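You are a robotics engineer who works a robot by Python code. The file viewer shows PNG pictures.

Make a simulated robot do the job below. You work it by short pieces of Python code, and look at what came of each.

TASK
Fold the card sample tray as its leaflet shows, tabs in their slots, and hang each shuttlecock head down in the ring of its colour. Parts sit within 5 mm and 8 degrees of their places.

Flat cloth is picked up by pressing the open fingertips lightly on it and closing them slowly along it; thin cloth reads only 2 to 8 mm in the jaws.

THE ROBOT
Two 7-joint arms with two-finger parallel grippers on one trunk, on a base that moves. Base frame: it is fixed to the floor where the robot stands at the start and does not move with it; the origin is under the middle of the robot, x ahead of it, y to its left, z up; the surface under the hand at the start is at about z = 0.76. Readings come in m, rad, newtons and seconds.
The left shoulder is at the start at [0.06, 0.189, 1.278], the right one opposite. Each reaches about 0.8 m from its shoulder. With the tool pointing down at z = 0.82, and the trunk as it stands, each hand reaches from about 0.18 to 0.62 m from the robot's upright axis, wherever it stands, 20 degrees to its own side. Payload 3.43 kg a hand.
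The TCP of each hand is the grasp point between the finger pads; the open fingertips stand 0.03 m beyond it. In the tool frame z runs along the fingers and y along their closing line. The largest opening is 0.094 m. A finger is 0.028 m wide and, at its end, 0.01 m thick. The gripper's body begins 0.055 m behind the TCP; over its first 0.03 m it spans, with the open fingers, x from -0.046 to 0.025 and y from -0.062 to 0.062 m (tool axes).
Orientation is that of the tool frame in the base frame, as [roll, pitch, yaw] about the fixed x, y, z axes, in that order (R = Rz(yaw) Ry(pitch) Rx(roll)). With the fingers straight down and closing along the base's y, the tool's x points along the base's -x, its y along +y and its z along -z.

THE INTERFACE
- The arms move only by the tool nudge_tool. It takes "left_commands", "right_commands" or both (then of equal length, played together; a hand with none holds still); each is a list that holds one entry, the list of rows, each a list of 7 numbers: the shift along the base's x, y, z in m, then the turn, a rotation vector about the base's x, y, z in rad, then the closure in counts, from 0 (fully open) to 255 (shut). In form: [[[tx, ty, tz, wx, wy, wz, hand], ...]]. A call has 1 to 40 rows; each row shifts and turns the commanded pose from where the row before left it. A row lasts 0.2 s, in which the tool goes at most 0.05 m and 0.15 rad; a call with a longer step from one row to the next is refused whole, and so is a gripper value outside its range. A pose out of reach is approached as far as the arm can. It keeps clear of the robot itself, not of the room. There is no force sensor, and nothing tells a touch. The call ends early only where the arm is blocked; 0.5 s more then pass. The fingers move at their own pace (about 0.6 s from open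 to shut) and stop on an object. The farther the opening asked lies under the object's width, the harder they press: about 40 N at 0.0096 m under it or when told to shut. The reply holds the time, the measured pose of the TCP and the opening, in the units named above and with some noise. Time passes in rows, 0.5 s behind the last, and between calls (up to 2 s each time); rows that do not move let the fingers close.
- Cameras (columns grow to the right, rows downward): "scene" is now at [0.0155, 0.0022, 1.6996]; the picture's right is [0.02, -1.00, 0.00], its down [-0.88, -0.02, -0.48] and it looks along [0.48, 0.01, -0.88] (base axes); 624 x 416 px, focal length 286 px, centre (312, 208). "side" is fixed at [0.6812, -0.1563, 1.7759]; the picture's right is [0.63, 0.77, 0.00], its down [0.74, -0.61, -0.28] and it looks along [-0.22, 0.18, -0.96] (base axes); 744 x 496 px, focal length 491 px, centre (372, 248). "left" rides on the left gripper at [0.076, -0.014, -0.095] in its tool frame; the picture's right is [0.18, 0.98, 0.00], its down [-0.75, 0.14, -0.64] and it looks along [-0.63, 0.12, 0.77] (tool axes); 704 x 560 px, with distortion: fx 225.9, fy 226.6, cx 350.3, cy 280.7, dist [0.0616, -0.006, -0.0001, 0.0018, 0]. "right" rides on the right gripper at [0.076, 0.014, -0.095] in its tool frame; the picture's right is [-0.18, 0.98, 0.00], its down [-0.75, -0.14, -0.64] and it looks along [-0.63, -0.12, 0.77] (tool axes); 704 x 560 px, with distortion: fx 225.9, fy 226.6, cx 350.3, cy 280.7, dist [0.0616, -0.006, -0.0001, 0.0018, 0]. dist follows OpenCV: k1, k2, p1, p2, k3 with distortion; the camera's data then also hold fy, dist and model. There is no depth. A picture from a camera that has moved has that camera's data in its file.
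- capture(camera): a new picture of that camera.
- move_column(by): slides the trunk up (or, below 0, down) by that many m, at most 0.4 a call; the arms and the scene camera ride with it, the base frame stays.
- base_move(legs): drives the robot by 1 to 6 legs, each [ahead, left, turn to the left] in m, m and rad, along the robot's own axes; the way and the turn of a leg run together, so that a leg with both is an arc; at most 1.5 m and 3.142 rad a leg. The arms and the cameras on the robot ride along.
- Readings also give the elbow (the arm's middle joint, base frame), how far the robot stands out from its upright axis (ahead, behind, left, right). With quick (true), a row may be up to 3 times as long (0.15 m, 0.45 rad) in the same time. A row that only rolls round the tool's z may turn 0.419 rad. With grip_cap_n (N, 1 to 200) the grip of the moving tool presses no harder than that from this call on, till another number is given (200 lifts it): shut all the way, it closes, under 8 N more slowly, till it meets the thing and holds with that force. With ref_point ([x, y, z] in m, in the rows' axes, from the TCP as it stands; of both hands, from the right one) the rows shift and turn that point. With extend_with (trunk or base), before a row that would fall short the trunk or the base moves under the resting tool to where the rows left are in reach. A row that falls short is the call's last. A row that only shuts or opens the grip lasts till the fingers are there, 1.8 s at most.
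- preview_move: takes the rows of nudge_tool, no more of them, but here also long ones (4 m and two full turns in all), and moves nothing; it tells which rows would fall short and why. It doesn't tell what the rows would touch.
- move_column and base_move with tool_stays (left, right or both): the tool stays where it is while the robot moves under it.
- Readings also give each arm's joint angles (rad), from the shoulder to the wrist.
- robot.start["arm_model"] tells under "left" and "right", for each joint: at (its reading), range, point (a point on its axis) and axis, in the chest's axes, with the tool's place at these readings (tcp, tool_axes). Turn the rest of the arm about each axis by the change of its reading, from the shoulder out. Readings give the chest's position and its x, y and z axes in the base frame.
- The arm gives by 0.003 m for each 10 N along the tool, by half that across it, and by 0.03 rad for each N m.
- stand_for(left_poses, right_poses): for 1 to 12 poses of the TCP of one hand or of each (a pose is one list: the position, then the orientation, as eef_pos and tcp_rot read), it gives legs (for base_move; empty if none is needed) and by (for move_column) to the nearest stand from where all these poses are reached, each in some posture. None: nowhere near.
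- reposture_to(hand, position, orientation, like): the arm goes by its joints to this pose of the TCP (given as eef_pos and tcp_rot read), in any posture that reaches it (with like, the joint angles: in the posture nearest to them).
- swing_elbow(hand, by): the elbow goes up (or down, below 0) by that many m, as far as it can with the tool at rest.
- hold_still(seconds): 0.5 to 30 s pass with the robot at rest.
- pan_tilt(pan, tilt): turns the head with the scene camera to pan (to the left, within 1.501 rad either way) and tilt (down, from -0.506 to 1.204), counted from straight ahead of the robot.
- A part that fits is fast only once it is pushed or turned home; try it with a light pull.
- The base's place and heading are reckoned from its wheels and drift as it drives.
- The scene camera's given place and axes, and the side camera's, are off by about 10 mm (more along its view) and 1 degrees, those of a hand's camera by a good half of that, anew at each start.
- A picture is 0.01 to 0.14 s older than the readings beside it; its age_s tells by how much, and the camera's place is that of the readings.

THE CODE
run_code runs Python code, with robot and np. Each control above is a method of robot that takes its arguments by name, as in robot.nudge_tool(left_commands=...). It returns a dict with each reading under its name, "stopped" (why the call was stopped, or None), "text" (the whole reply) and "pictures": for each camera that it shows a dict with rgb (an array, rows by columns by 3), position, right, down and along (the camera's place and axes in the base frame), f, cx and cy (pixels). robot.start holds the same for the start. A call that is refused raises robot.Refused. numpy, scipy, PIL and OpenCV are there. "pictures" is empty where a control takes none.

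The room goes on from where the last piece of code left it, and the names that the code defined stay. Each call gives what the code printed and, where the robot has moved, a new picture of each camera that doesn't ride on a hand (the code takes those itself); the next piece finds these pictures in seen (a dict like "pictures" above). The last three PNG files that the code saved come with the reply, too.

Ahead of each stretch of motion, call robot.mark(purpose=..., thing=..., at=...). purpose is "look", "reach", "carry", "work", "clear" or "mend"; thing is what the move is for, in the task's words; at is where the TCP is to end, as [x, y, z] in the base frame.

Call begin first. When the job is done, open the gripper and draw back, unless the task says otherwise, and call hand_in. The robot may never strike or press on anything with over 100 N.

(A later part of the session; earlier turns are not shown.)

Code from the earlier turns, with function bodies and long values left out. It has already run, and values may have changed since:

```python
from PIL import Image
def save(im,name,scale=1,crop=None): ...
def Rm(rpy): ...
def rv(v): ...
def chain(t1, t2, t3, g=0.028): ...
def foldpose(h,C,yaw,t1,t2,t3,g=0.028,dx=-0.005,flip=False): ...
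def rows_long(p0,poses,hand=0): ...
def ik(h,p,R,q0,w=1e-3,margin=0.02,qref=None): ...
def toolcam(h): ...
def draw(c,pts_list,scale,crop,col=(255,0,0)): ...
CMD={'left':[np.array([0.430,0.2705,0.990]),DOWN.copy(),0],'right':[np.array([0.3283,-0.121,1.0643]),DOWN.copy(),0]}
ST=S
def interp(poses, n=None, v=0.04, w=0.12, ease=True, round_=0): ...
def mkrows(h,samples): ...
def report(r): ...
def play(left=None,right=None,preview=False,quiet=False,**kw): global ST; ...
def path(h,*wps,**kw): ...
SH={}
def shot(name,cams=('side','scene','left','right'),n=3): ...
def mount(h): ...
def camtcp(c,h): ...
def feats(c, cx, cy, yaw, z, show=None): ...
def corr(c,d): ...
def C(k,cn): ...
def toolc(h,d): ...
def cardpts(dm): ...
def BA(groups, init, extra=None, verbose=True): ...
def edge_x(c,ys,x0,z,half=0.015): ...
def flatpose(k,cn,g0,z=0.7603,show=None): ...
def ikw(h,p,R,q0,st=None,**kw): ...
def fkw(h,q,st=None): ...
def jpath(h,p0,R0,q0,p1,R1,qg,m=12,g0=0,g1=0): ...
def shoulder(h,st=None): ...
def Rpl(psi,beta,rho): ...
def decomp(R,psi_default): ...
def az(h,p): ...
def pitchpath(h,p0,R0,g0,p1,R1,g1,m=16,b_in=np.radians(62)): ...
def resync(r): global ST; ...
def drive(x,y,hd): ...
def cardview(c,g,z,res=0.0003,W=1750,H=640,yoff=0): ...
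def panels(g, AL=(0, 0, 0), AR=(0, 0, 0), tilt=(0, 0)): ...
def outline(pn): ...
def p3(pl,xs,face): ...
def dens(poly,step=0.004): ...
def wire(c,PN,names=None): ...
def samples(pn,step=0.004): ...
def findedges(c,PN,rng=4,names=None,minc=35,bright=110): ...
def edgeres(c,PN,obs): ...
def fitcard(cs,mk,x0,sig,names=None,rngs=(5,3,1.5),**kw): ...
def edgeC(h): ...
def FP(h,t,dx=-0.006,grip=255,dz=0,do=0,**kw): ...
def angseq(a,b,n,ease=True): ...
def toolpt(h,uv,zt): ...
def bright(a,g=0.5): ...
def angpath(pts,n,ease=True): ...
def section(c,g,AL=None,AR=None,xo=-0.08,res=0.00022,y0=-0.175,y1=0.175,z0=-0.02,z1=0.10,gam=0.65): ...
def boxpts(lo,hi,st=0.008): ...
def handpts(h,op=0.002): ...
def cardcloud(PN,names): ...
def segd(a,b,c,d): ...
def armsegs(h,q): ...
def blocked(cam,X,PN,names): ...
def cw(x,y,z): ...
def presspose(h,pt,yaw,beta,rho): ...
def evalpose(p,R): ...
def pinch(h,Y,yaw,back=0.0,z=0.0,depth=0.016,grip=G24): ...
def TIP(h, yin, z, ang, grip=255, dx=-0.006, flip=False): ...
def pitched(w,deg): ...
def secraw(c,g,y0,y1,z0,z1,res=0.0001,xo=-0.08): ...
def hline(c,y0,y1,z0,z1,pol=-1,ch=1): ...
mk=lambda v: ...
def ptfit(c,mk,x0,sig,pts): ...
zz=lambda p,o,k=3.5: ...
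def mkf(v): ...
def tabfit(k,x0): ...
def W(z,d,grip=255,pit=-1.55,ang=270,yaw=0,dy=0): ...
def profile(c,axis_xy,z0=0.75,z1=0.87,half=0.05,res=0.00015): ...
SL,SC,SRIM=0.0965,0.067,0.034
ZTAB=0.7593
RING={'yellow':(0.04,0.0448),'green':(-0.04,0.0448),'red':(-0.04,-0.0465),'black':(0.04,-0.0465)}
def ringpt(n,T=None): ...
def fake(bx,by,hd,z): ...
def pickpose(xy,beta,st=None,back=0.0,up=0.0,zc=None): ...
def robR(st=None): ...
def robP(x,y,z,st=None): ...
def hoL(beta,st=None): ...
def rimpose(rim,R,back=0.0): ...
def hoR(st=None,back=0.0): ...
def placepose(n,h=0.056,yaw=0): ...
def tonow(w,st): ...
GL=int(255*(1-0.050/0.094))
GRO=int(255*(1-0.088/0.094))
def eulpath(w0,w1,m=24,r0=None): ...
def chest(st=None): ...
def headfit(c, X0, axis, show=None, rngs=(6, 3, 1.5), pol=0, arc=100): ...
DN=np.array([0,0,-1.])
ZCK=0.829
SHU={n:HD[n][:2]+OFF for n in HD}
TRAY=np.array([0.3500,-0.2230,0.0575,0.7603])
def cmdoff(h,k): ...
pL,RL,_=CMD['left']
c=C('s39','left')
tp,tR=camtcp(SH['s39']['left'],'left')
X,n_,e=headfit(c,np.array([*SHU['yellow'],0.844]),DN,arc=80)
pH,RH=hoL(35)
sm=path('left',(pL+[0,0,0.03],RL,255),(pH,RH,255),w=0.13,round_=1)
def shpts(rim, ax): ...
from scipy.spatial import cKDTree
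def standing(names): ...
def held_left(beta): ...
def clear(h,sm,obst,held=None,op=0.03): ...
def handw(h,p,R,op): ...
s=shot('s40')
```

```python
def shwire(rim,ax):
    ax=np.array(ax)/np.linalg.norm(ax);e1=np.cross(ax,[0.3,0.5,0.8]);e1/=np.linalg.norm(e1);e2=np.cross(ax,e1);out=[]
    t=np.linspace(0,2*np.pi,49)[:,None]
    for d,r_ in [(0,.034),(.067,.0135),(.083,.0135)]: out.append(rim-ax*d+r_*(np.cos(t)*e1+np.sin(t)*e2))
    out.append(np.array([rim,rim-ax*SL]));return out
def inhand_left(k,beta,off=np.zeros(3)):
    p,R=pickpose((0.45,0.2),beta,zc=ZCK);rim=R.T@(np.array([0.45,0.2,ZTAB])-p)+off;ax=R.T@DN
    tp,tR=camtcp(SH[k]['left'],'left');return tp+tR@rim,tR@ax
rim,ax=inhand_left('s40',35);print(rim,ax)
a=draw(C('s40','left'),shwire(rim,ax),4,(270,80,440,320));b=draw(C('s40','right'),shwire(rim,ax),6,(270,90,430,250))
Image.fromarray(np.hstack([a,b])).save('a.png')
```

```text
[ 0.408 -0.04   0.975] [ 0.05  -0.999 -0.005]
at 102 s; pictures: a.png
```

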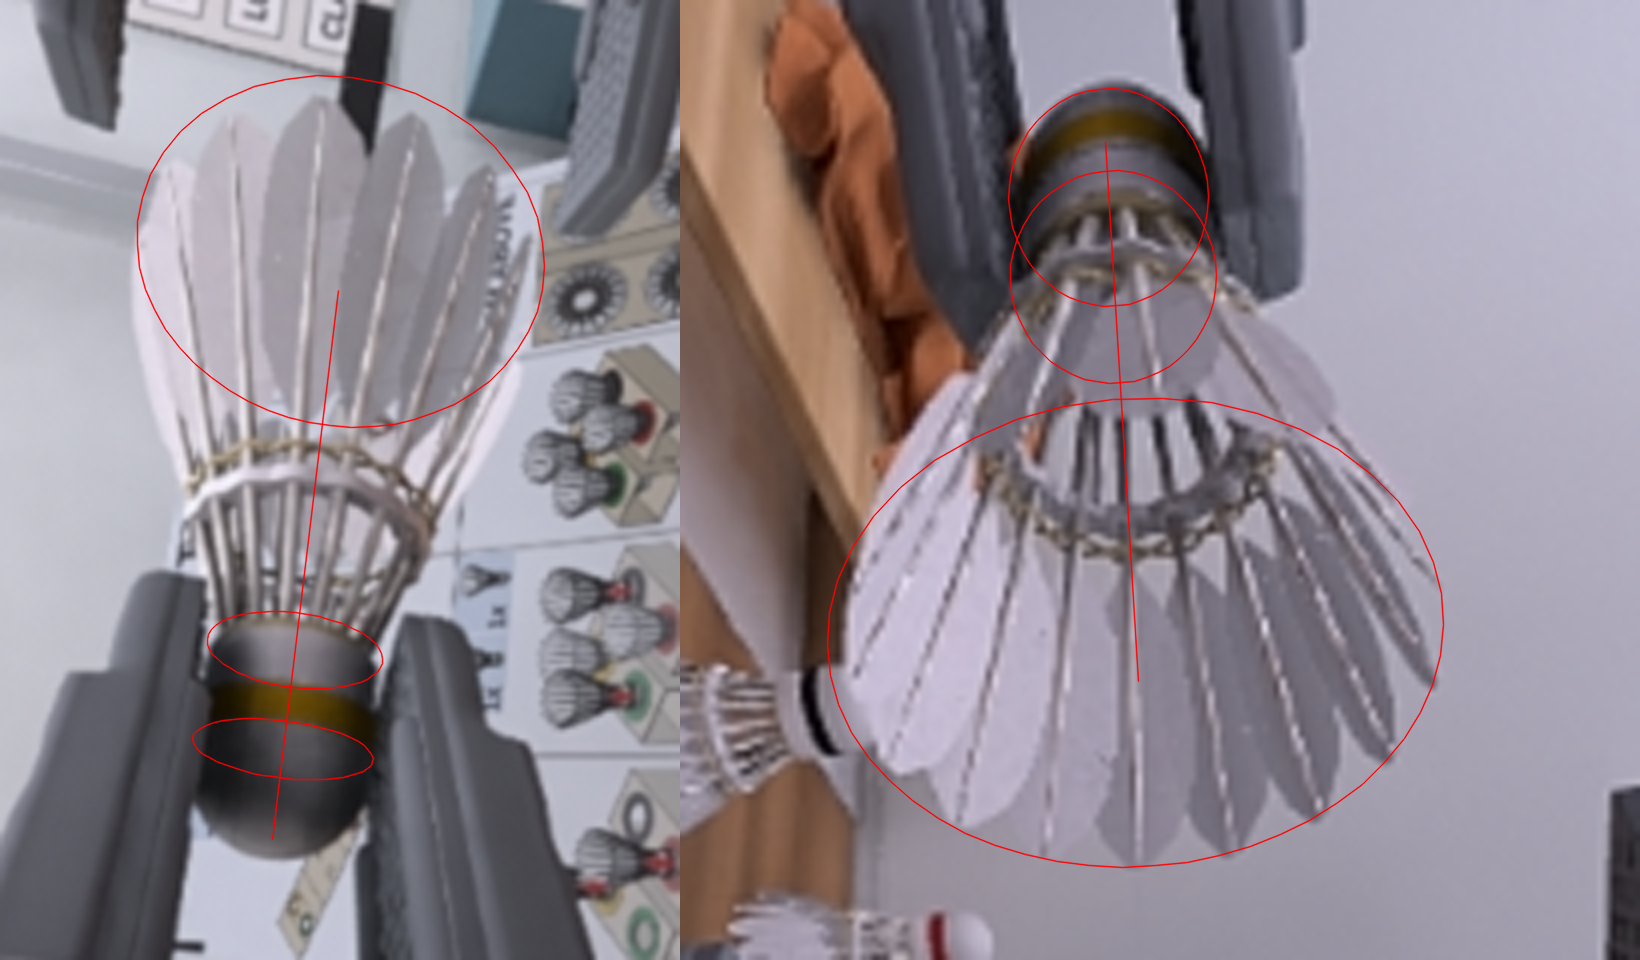

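```python
pR0,RR0=hoR()
print(pR0,cmdoff('right','s40'),cmdoff('left','s40'))
rimm=rim-ax*0.0005
pR,RR=rimpose(rimm-cmdoff('right','s40'),RR0)
print(pR,np.degrees(np.arccos(RR[:,2]@-ax)))
sm=path('right',(pR,RR,GRO),v=0.02)
print(len(sm),clear('right',sm,shpts(rim,ax),op=0.088))
robot.mark(purpose='reach',thing='yellow shuttlecock',at=[float(x) for x in pR])
r=play(right=sm)
s=shot('s41')
rim,ax=inhand_left('s41',35)
tp,tR=camtcp(SH['s41']['right'],'right');print('rim in right tool',tR.T@(rim-tp)*1000,tR.T@ax)
a=draw(C('s41','left'),shwire(rim,ax),3,(230,50,480,350));b=draw(C('s41','right'),shwire(rim,ax),3,(230,90,480,390))
Image.fromarray(np.hstack([a,b])).save('a.png');save(s['side']['rgb'],'b.png',5,(240,150,420,300))
```

```text
[ 0.401 -0.055  0.975] [-0.001  0.     0.   ] [-0.001  0.     0.   ]
[ 0.402 -0.057  0.974] 25.45826701319853
5 [28. 19. 10. 10. 10.]
t 103.2 stopped None
left pos [386.4  52.5 976.9] err mm [-1.   0.1  1.9] rot err deg [ 0.3 -0.1  0.4] open 0.0273 q [ 0.162  1.169  0.337  2.182 -1.173 -1.799  1.068]
right pos [401.5 -57.6 975.2] err mm [-0.6 -0.6  0.9] rot err deg [-0.2 -0.3  0.2] open 0.0882 q [ 0.223  1.073  0.417  1.99  -1.374 -1.637  1.232]
chest [0.0171, -0.0176, 1.1886] base [0.0119, -0.0163, 0.037]
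rim in right tool [ 2.114 -0.439 19.393] [-0.428 -0.009 -0.904]
at 103 s; pictures: scene, side, a.png, b.png
```

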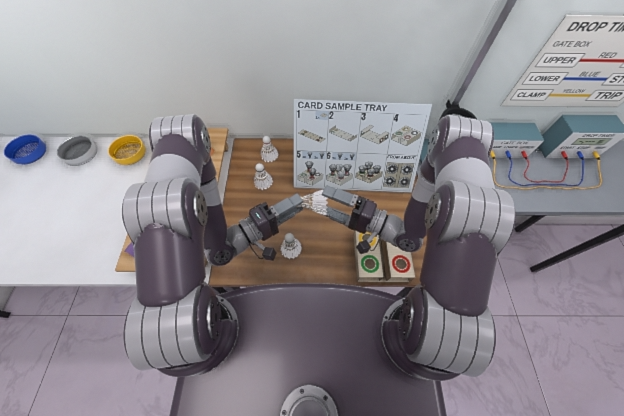

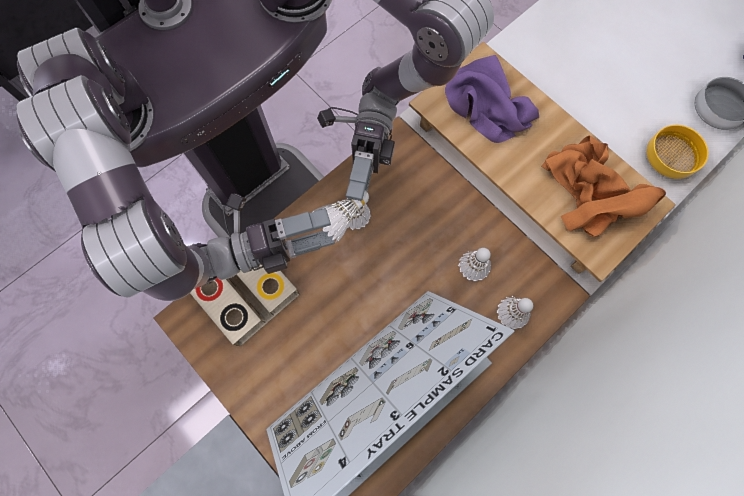

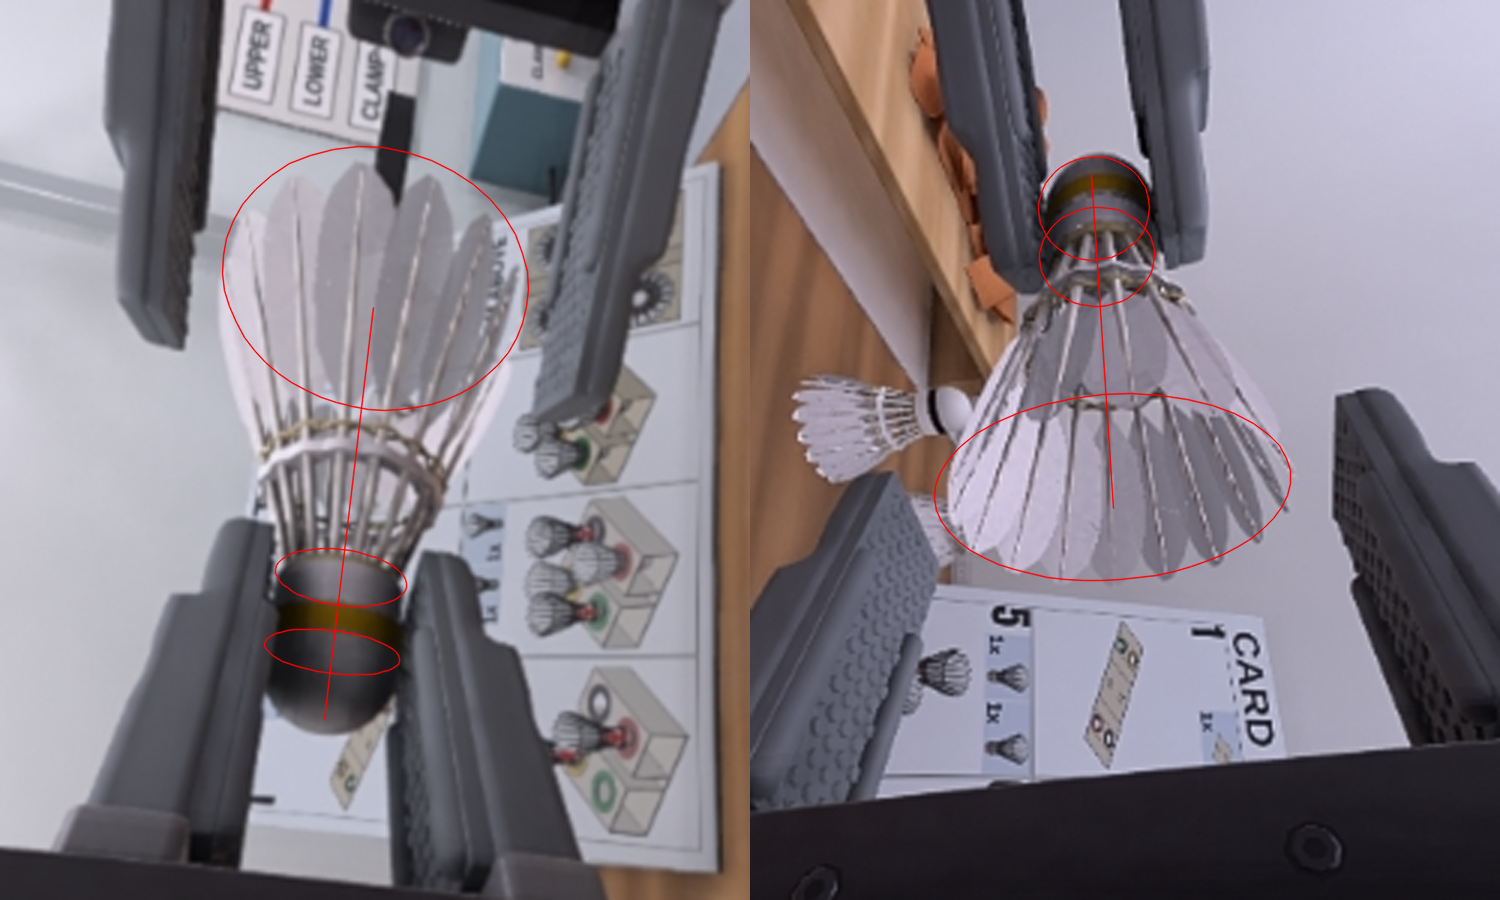

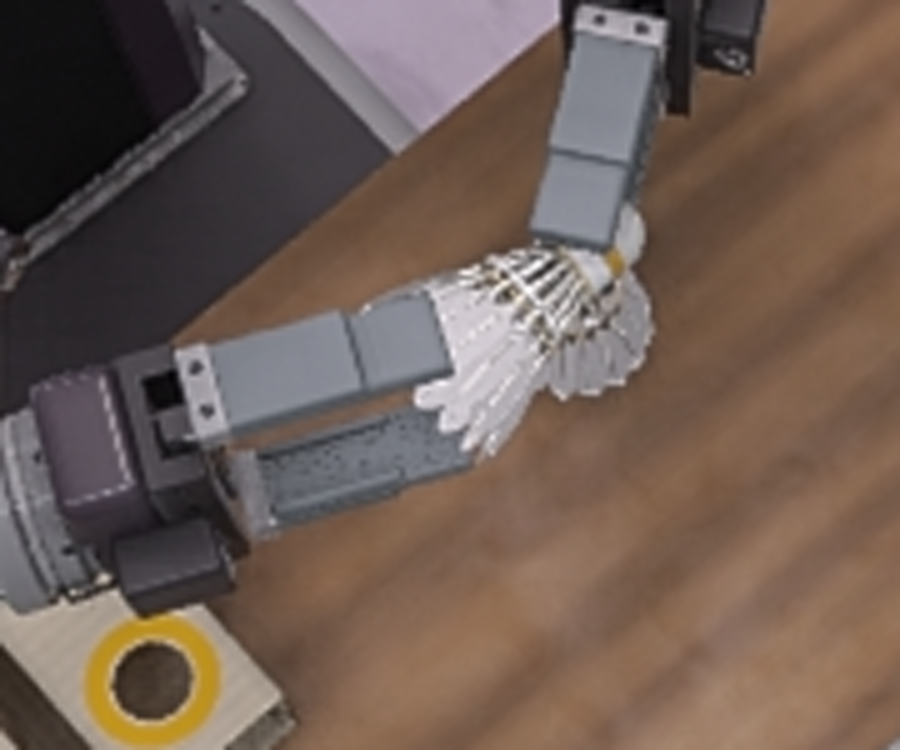

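```python
r=play(right=[(pR,RR,255)],grip_cap_n=4)
s=shot('s42',cams=('left','right'))
rim,ax=inhand_left('s42',35)
a=draw(C('s42','left'),shwire(rim,ax),3,(230,50,480,350));b=draw(C('s42','right'),shwire(rim,ax),3,(230,90,480,390))
Image.fromarray(np.hstack([a,b])).save('a.png');print(r['text'])
```

```text
t 105.7 stopped None
left pos [386.9  53.  975.6] err mm [-0.5  0.6  0.6] rot err deg [ 0.3  0.2 -0. ] open 0.0273 q [ 0.168  1.169  0.333  2.178 -1.182 -1.791  1.073]
right pos [401.3 -57.5 975.3] err mm [-0.8 -0.5  1. ] rot err deg [ 0.1  0.2 -0.3] open 0.0685 q [ 0.223  1.075  0.421  1.991 -1.367 -1.646  1.234]
chest [0.0171, -0.0175, 1.1886] base [0.0119, -0.0163, 0.037]
t: 105.7
left_eef_pos: [0.3869, 0.053, 0.9756]
left_tcp_rot: [-1.577, 0.001, -2.489]
left_opening: 0.0273
left_joint angles: [0.168, 1.169, 0.333, 2.178, -1.182, -1.791, 1.073]
left_elbow: [0.3662, 0.2365, 1.2288]
right_eef_pos: [0.4013, -0.0575, 0.9753]
right_tcp_rot: [1.571, -0.003, 2.742]
right_opening: 0.0685
right_joint angles: [0.223, 1.075, 0.421, 1.991, -1.367, -1.646, 1.234]
right_elbow: [0.3787, -0.2575, 1.2412]
right joints allow a turn about the tool's z of: [1.745, -4.538]
trunk travel left (down, up): [-0.761, 0.229]
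robot x, y, heading: [0.0119, -0.0163, 0.037]
stands out: [0.435, 0.23, 0.293, 0.311]
chest position: [0.0171, -0.0175, 1.1886]
chest axes: [[0.9991, 0.0421, -0.0018], [-0.0421, 0.9991, 0.0], [0.0018, 0.0001, 1.0]]
head pan, tilt: [0.019, 1.066]
at 106 s; pictures: scene, side, a.png
```

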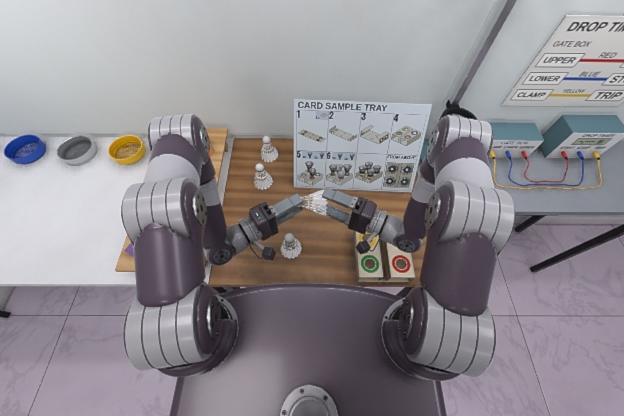

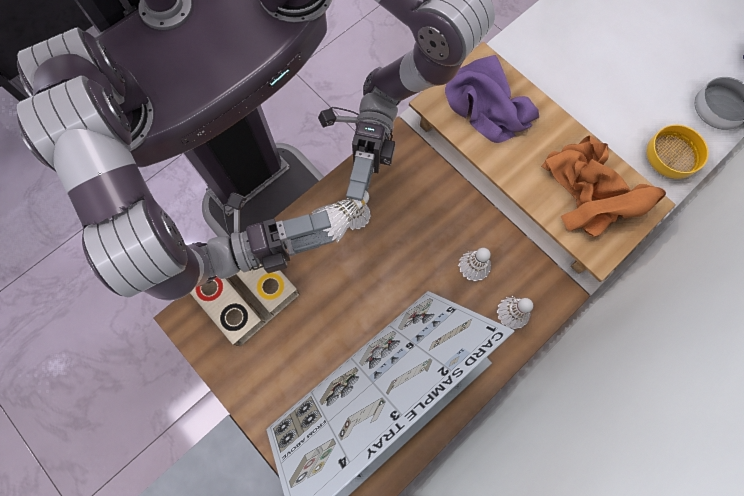

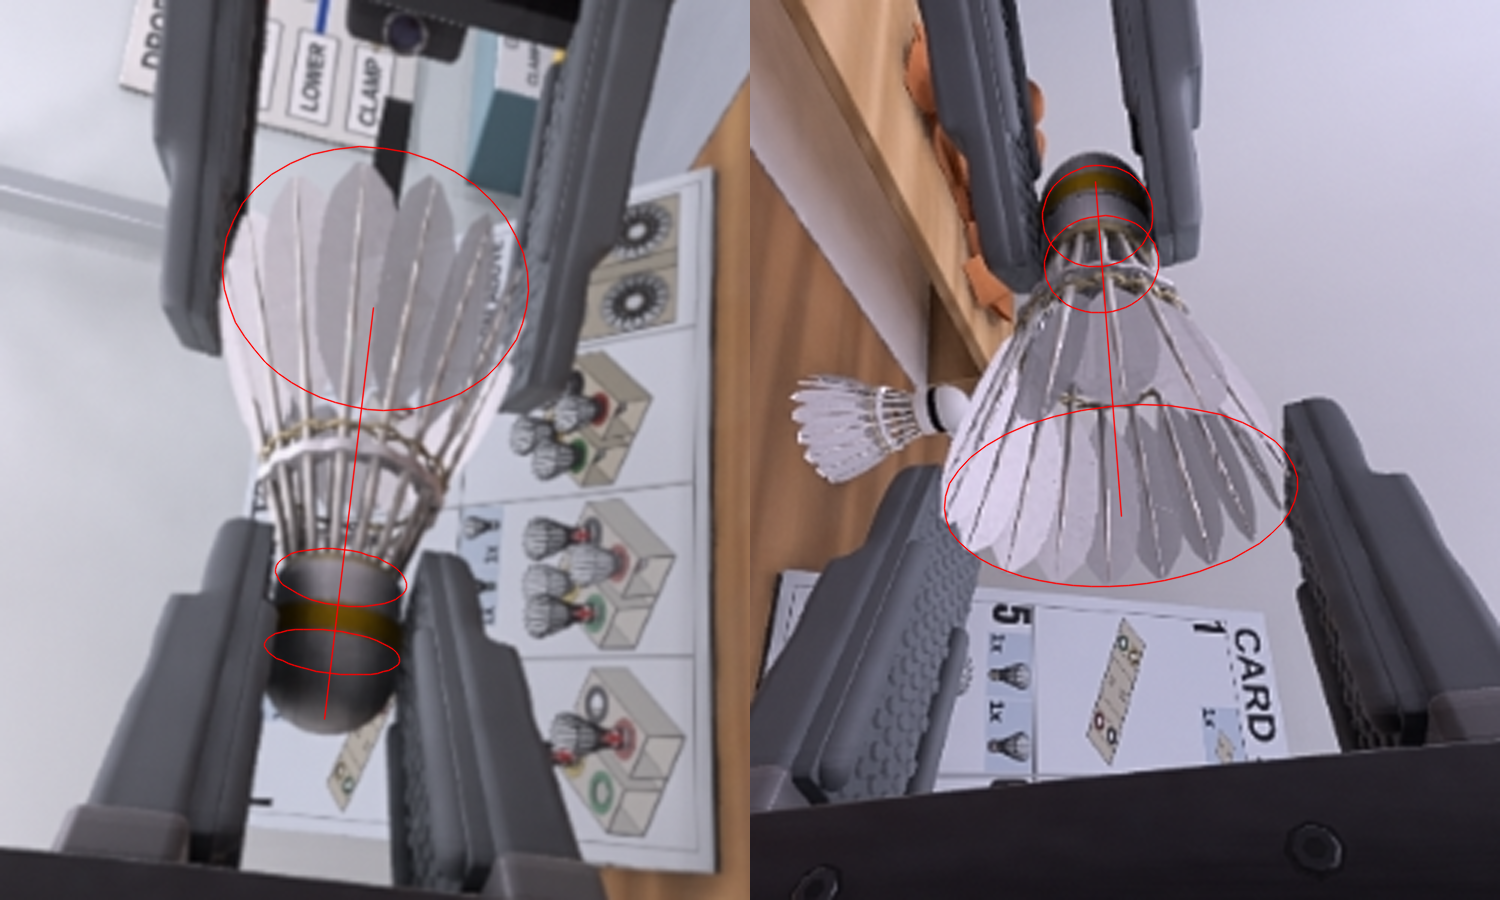

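```python
robot.mark(purpose='clear',thing='yellow shuttlecock',at=[float(x) for x in pH])
r=play(left=[(pH,RH,GL)])
s=shot('s43',cams=('left','right'))
def inhand_right(k,rimt,axt):
    tp,tR=camtcp(SH[k]['right'],'right');return tp+tR@rimt,tR@axt
RIMT=np.array([0.0021,0,0.020]);AXT=np.array([-0.428,0,-0.904])
rim,ax=inhand_right('s43',RIMT,AXT)
a=draw(C('s43','left'),shwire(rim,ax),3,(230,50,480,350));b=draw(C('s43','right'),shwire(rim,ax),3,(230,90,480,390))
Image.fromarray(np.hstack([a,b])).save('a.png')
```

```text
t 106.9 stopped None
left pos [386.8  52.1 976.4] err mm [-0.6 -0.3  1.4] rot err deg [ 0.3  0.2 -0. ] open 0.05 q [ 0.161  1.166  0.333  2.18  -1.175 -1.792  1.075]
right pos [401.4 -57.5 975.2] err mm [-0.7 -0.5  0.9] rot err deg [-0.   0.2 -0.3] open 0.0685 q [ 0.223  1.075  0.421  1.99  -1.367 -1.644  1.236]
chest [0.0171, -0.0175, 1.1886] base [0.0119, -0.0163, 0.037]
at 107 s; pictures: scene, side, a.png
```

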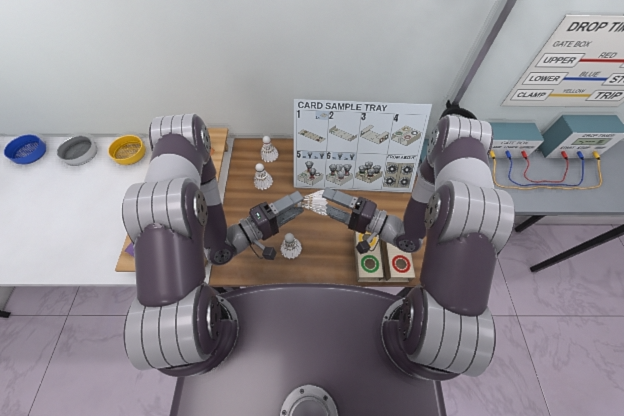

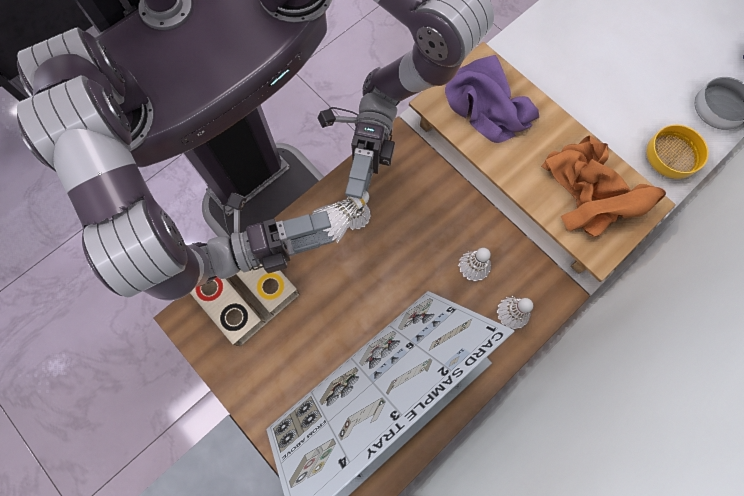

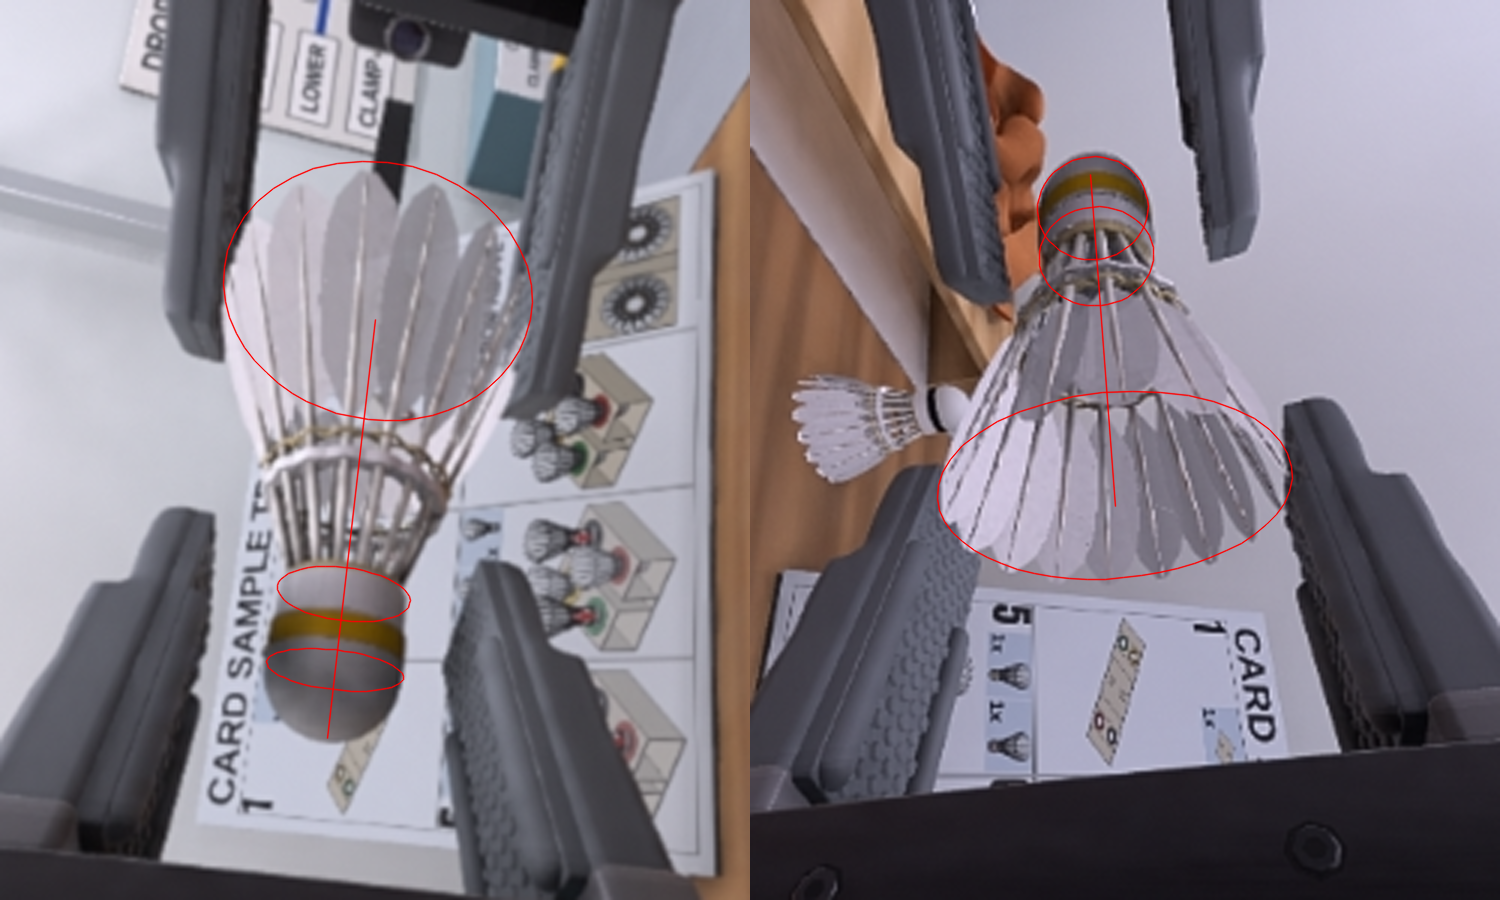

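```python
def traypts():
    R=rv([0,0,TRAY[2]]);return boxpts([-0.08,-0.085,0],[0.08,0.085,0.0512],0.004)@R.T+[TRAY[0],TRAY[1],TRAY[3]]
LEAF=boxpts([0.59,-0.42,0.76],[0.75,0.08,1.0],0.01)
def qs(h,sm,st=None):
    q=np.array((st or ST)[h+'_joint angles']);out=[]
    for p,R,g in sm:
        z=ikw(h,p,R,q);q=z[0] if isinstance(z,tuple) else z;out.append(np.round(q,2))
    return np.array(out)
def steps(h,sm):
    a=np.array(mkrows(h,sm));return np.linalg.norm(a[:,:3],axis=1).max().round(3),np.linalg.norm(a[:,3:6],axis=1).max().round(3)
def placeR(n,h,rimt,gam,yaw=0,T=None):
    R=Rpl(TRAY[2]+yaw,np.radians(gam),0);return ringpt(n,T)+[0,0,h]-R@rimt,R
Yr=robR()[:,1]
pP,RP=placeR('yellow',0.115,RIMT,25.3)
print(RP@AXT,pP)
smR=path('right',(pR-Yr*0.02,RR,255),(pP,RP,255),n=18,round_=1)
pM,RM=pickpose((0.55,0.205),35,zc=0.93)
pQ,RQ=pickpose(SHU['red'],35,zc=ZCK,back=0.055,up=0.0)
print(pM,pQ)
smL=path('left',(pH+Yr*0.03,RH,GL),(pM,RM,GL),(pQ+[-0.03,0,0.035],RQ,GL),(pQ,RQ,GL),w=0.135,v=0.045,round_=1)
print(len(smL),len(smR),steps('left',smL),steps('right',smR))
print(qs('left',smL));print(qs('right',smR)[::3])
print('L vs standing',clear('left',smL,standing(['green','black','red']),op=0.05))
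print('L vs leaflet',clear('left',smL,LEAF,op=0.05))
HR=shpts(RIMT,AXT)
print('R vs tray',clear('right',smR,np.vstack([traypts(),standing(['green'])]),HR,op=0.068))
print('held vs left',[round(cKDTree(handw('left',a[0],a[1],0.05)).query(HR@b[1].T+b[0])[0].min()*1000) for a,b in zip(smL[:8],smR)])
play(left=smL,right=smR,preview=True)
```

```text
[0.001 0.    1.   ] [ 0.381 -0.176  0.945]
[0.533 0.204 0.955] [0.688 0.181 0.899]
19 18 (np.float64(0.042), np.float64(0.127)) (np.float64(0.012), np.float64(0.101))
[[ 0.25  1.18  0.32  2.16 -1.25 -1.75  1.09]
 [ 0.31  1.15  0.31  2.16 -1.28 -1.67  1.09]
 [ 0.33  1.08  0.28  2.19 -1.25 -1.55  1.08]
 [ 0.33  1.01  0.25  2.22 -1.2  -1.43  1.07]
 [ 0.32  0.96  0.22  2.23 -1.15 -1.32  1.06]
 [ 0.3   0.9   0.2   2.24 -1.1  -1.2   1.04]
 [ 0.28  0.86  0.17  2.24 -1.04 -1.08  1.01]
 [ 0.25  0.82  0.15  2.24 -0.98 -0.97  0.96]
 [ 0.21  0.79  0.13  2.22 -0.9  -0.85  0.91]
 [ 0.18  0.77  0.12  2.2  -0.81 -0.73  0.83]
 [ 0.14  0.76  0.11  2.17 -0.69 -0.62  0.71]
 [ 0.1   0.75  0.11  2.13 -0.53 -0.52  0.55]
 [ 0.06  0.76  0.11  2.08 -0.3  -0.43  0.31]
 [ 0.01  0.8   0.08  2.02  0.02 -0.36 -0.01]
 [ 0.    0.88  0.05  1.88  0.   -0.28 -0.  ]
 [-0.01  0.98 -0.    1.71  0.   -0.16 -0.  ]
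 [-0.02  1.1  -0.05  1.54 -0.07 -0.06  0.06]
 [-0.03  1.16  0.03  1.34  0.08  0.01 -0.08]
 [-0.03  1.24  0.01  1.24  0.03  0.04 -0.03]]
[[ 0.26  1.08  0.41  1.98 -1.41 -1.63  1.25]
 [ 0.34  0.94  0.4   2.08 -1.4  -1.38  1.17]
 [ 0.33  0.77  0.4   2.2  -1.29 -1.13  1.06]
 [ 0.27  0.62  0.41  2.29 -1.08 -0.89  0.9 ]
 [ 0.16  0.49  0.45  2.33 -0.74 -0.69  0.64]
 [-0.    0.4   0.52  2.33 -0.2  -0.56  0.2 ]]
L vs standing [ 76.  79.  85.  95. 108. 119. 132. 141. 130. 122. 115. 110. 106.  89.  67.  58.  66.  57.  41.]
L vs leaflet [174. 169. 159. 146. 135. 123. 112. 103.  94.  88.  85.  85.  88.  83.  65.  53.  47.  45.  45.]
R vs tray [108. 109. 106. 101.  95.  92.  91.  94.  95.  86.  71.  57.  45.  32.  25.  21.  19.  18.]
held vs left [13, 25, 44, 67, 88, 109, 132, 156]
PREVIEW 19 every row is in reach
at 107 s; pictures: scene, side
```

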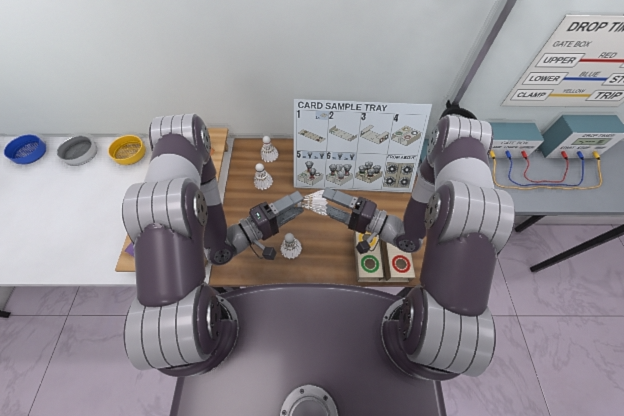

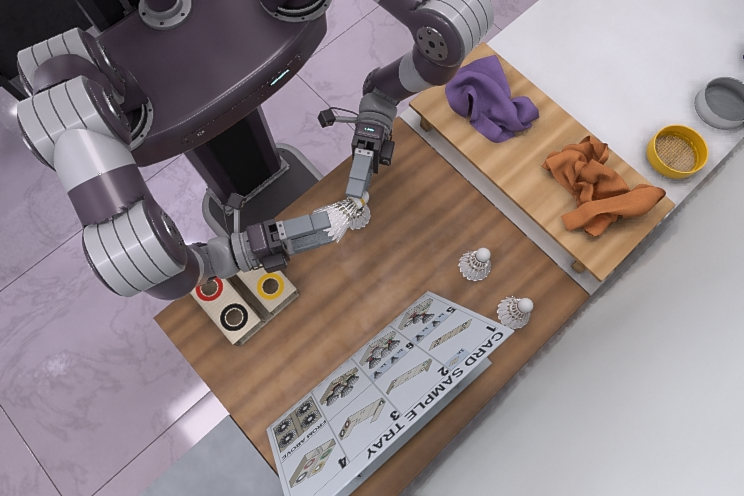

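```python
for b in [15,20,25,30,35]:
    p,R=pickpose(SHU['red'],b,zc=ZCK);p2,R2=pickpose(SHU['red'],b,zc=ZCK,back=0.055)
    z=ikw('left',p,R,[-0.03,1.24,0.01,1.24,0.0,-0.04,-0.0]);z2=ikw('left',p2,R2,[-0.03,1.24,0.01,1.24,0.0,-0.04,-0.0])
    zz=ikw('left',*hoL(b),ST['left_joint angles'])
    print(b,z,z2,clear('left',[(p,R,0)],standing(['black']),op=0.05),zz)
print([ (j['range']) for j in robot.start['arm_model']['left']['joints']] if 'joints' in robot.start['arm_model']['left'] else robot.start['arm_model']['left'])
```

```text
15 (array([-0.03 ,  1.794, -0.215,  0.343,  0.001,  0.916, -0.001]), np.float64(0.02171205012397032), np.float64(0.04275823352430814)) (array([-0.03 ,  1.632, -0.215,  0.51 ,  0.001,  0.94 , -0.001]), np.float64(0.005468861526445267), np.float64(0.014494098530763291)) [61.] (array([ 0.248,  1.181,  0.2  ,  1.998, -1.558, -1.574,  1.336]), np.float64(2.452338196982524e-06), np.float64(8.902361403974593e-06))
20 (array([-0.03 ,  1.807, -0.215,  0.344,  0.001,  0.841, -0.001]), np.float64(0.008864355293514134), np.float64(0.016660085524151526)) (array([-0.03 ,  1.478, -0.157,  0.789,  0.001,  0.684, -0.002]), np.float64(1.3768961887100655e-05), np.float64(3.641086278236194e-05)) [50.] (array([ 0.244,  1.174,  0.231,  2.047, -1.47 , -1.603,  1.263]), np.float64(2.0151377123411747e-06), np.float64(7.102226453635709e-06))
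25 (array([-0.03 ,  1.69 , -0.18 ,  0.581,  0.002,  0.616, -0.002]), np.float64(3.2534038170510125e-05), np.float64(6.498297735644317e-05)) (array([-0.03 ,  1.36 , -0.097,  1.002,  0.002,  0.441, -0.003]), np.float64(5.400024476158237e-06), np.float64(1.6184279161621194e-05)) [40.] (array([ 0.231,  1.169,  0.267,  2.09 , -1.38 , -1.647,  1.195]), np.float64(1.5193369745822173e-06), np.float64(5.154546742988378e-06))
30 (array([-0.03 ,  1.563, -0.118,  0.811,  0.003,  0.364, -0.003]), np.float64(1.0587412211829067e-05), np.float64(2.150161652420094e-05)) (array([-0.029,  1.286, -0.044,  1.144,  0.004,  0.234, -0.005]), np.float64(2.161750182490055e-06), np.float64(7.310089218089303e-06)) [32.] (array([ 0.208,  1.172,  0.297,  2.131, -1.286, -1.709,  1.133]), np.float64(9.070569007338209e-07), np.float64(2.9427434806129164e-06))
35 (array([-0.03 ,  1.497, -0.069,  0.937,  0.006,  0.167, -0.007]), np.float64(5.525268756635118e-06), np.float64(9.862725896975958e-06)) (array([-0.029,  1.236,  0.007,  1.246,  0.025,  0.043, -0.026]), np.float64(1.4027641804472108e-06), np.float64(1.6354696140554652e-05)) [24.] (array([ 0.172,  1.178,  0.33 ,  2.165, -1.186, -1.788,  1.083]), np.float64(1.430902186624721e-07), np.float64(3.854809800195286e-07))
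{'at': [0.21782, 0.70284, 0.38415, 1.73521, 0.00017, 0.3187, -0.21799], 'range': [[-2.25147, 2.25147], [-0.31416, 2.70526], [-0.45379, 1.65806], [0.03491, 2.56563], [-2.86234, 2.86234], [-2.00713, 0.95993], [-3.00197, 3.00197]], 'point': [[0.0581, 0.1883, -0.0994], [0.0579, 0.1882, 0.0006], [0.1579, 0.2103, 0.1219], [0.3108, 0.2441, 0.1653], [0.3696, 0.2572, 0.0941], [0.4263, 0.2697, -0.0804], [0.4265, 0.2698, -0.1504]], 'axis': [[-0.0016, -0.0005, 1.0], [-0.216, 0.9764, 0.0001], [-0.216, 0.9764, 0.0001], [-0.216, 0.9764, 0.0001], [-0.3081, -0.0683, 0.9489], [-0.2162, 0.9763, 0.0001], [-0.0023, -0.0006, 1.0]], 'slides': [False, False, False, False, False, False, False], 'tcp': [0.4268, 0.2698, -0.2854], 'tool_axes': [[-1.0, 0.0001, -0.0023], [0.0001, 1.0, 0.0006], [0.0023, 0.0006, -1.0]]}
at 107 s; pictures: none, as the robot has not moved
```

```python
robot.mark(purpose='carry',thing='yellow shuttlecock',at=[float(x) for x in pP])
r=play(left=smL,right=smR)
s=shot('s44')
rim,ax=inhand_right('s44',RIMT,AXT)
def ringwire(T=None):
    t=np.linspace(0,2*np.pi,49)
    return [ringpt(n,T)+np.c_[r_*np.cos(t),r_*np.sin(t),0*t] for n in RING for r_ in (0.016,)]
b=draw(C('s44','right'),shwire(rim,ax)+ringwire(),3,(130,20,580,400))
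Image.fromarray(b).save('a.png');save(s['right']['rgb'],'b.png',3,(130,20,580,400));save(s['left']['rgb'],'c.png',1.5)
```

```text
t 111.1 stopped None
left pos [687.1 178.9 898.4] err mm [-0.9 -1.8 -0.2] rot err deg [-0.2  0.2 -0.3] open 0.05 q [-0.035  1.232 -0.019  1.288  0.024  0.03  -0.023]
right pos [ 380.9 -177.3  945.3] err mm [ 0.2 -0.9  0. ] rot err deg [0.1 0.3 0.3] open 0.0685 q [-0.054  0.342  0.593  2.307  0.024 -0.543  0.01 ]
chest [0.0183, -0.0177, 1.1888] base [0.0119, -0.0163, 0.037]
at 111 s; pictures: scene, side, a.png, b.png, c.png
```

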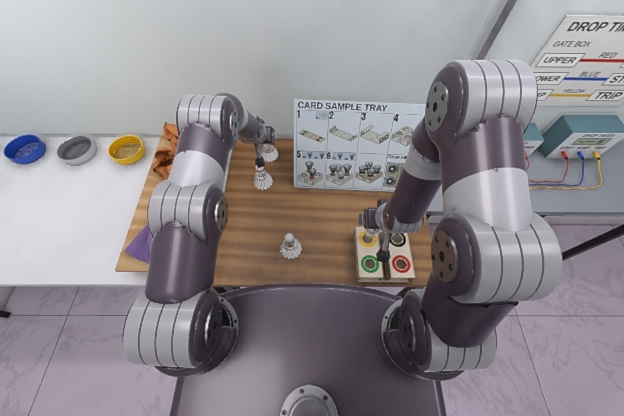

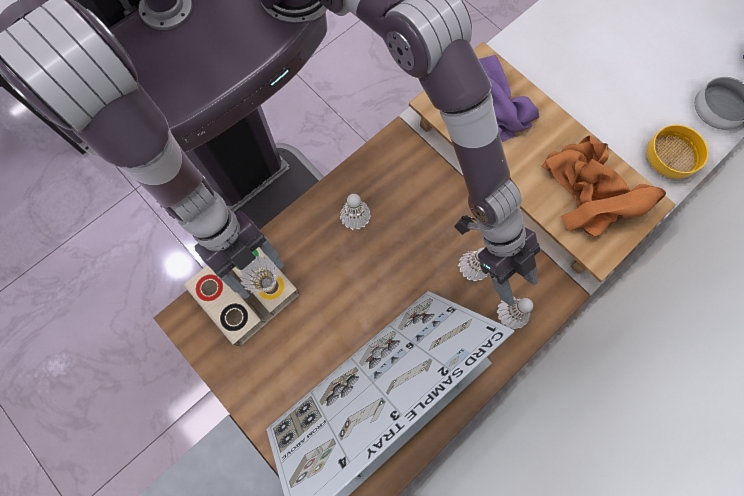

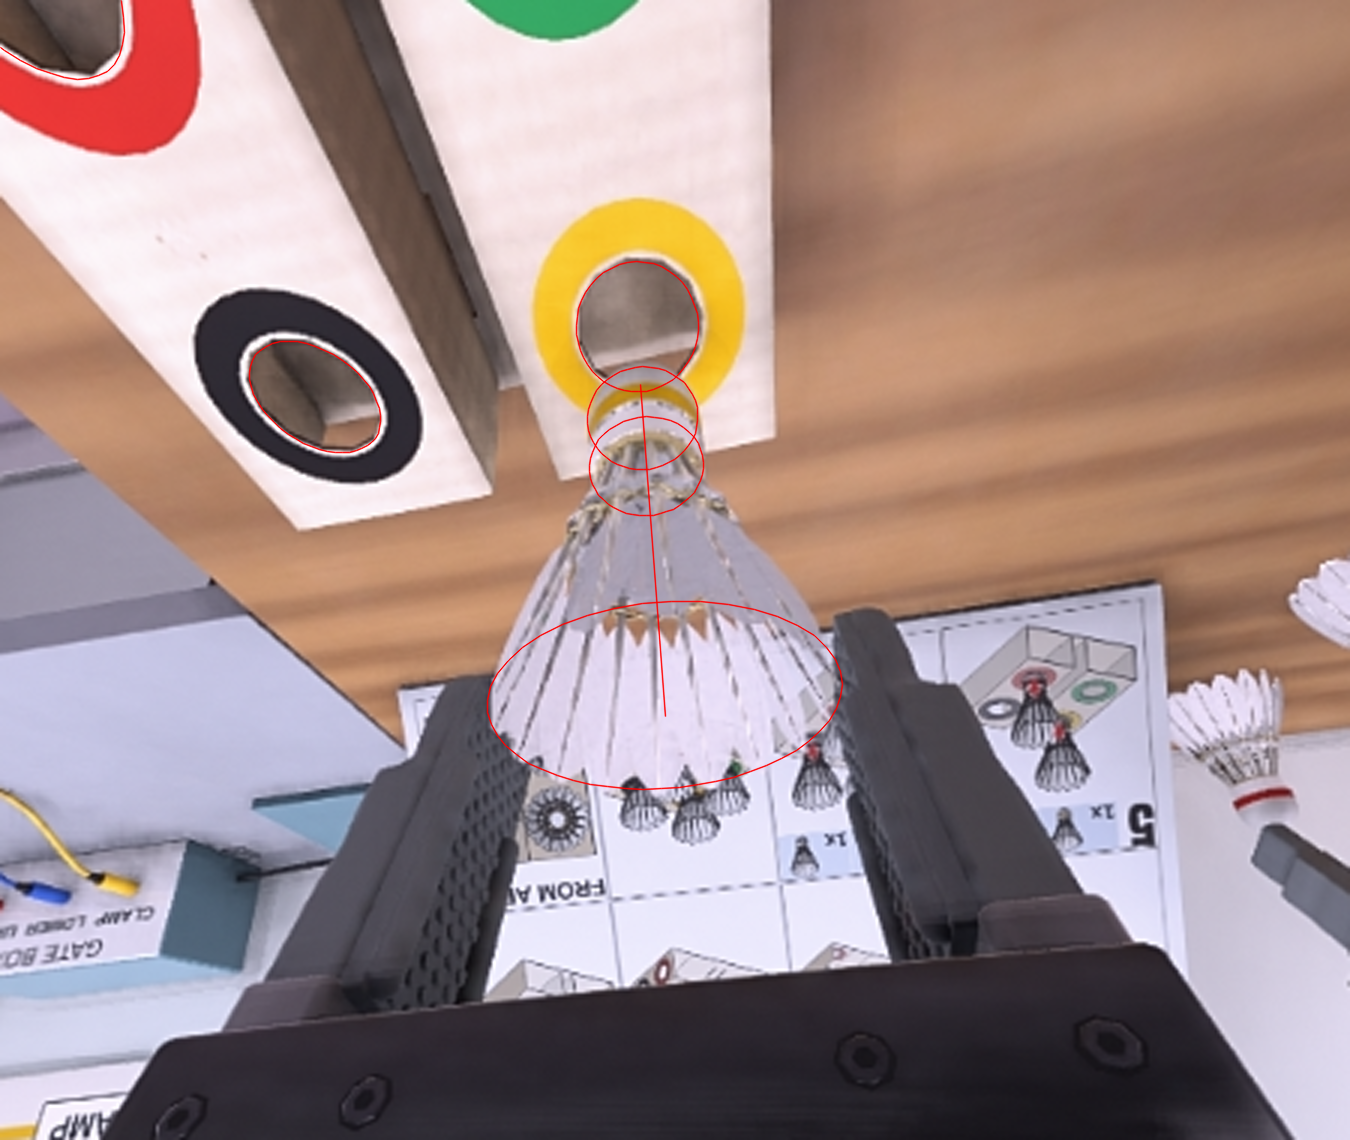

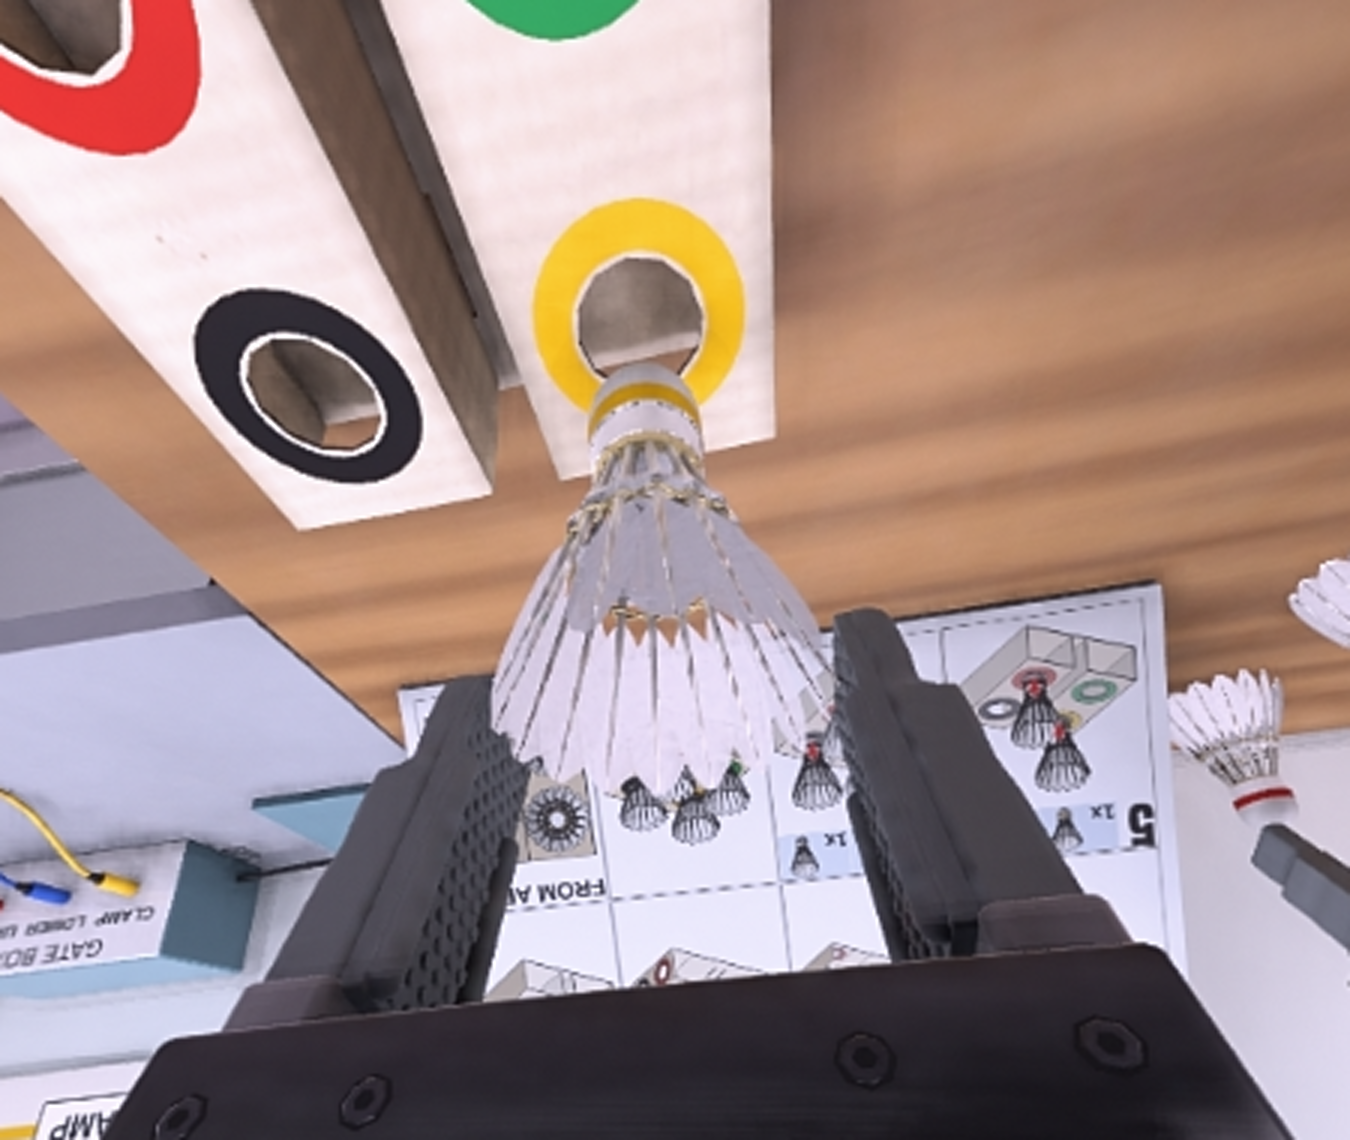

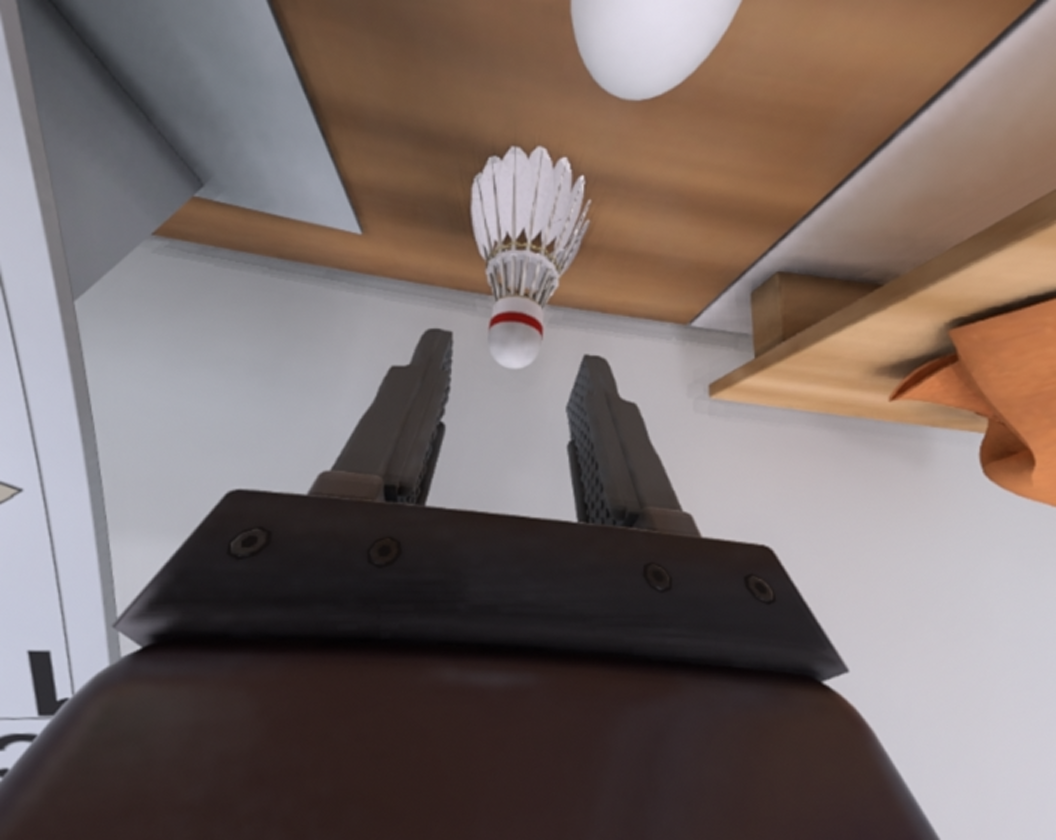

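```python
print(cmdoff('right','s44'),rim-ringpt('yellow'),ax,(rim-ax*0.083-ringpt('yellow'))*1000)
pP2,RP=placeR('yellow',0.0605,RIMT,25.3)
pP2=pP2+[0.0003,0.0004,0]
sm=path('right',(pP2,RP,255),n=7)
robot.mark(purpose='carry',thing='yellow shuttlecock',at=[float(x) for x in pP2])
r=play(right=sm)
s=shot('s45')
rim,ax=inhand_right('s45',RIMT,AXT);print((rim-ringpt('yellow'))*1000,ax)
b=draw(C('s45','right'),shwire(rim,ax)+ringwire(),4,(230,100,480,320))
Image.fromarray(np.hstack([b,draw(C('s45','right'),[],4,(230,100,480,320))])).save('a.png')
```

```text
[ 0.    -0.001  0.002] [ 0.    -0.     0.116] [ 0.005 -0.001  1.   ] [-0.08  -0.371 33.478]
t 112.9 stopped None
left pos [686.7 179.2 898.2] err mm [-1.3 -1.5 -0.4] rot err deg [ 0.   0.  -0.3] open 0.05 q [-0.035  1.23  -0.017  1.292  0.002  0.023 -0.002]
right pos [ 378.9 -177.1  890.7] err mm [-2.1 -1.1 -0.1] rot err deg [0.2 0.3 0.3] open 0.0685 q [-0.056  0.525  0.695  2.166  0.021 -0.686  0.017]
chest [0.0182, -0.0177, 1.1888] base [0.0119, -0.0163, 0.037]
[-0.44  -0.503 60.306] [ 0.003 -0.002  1.   ]
at 113 s; pictures: scene, side, a.png
```

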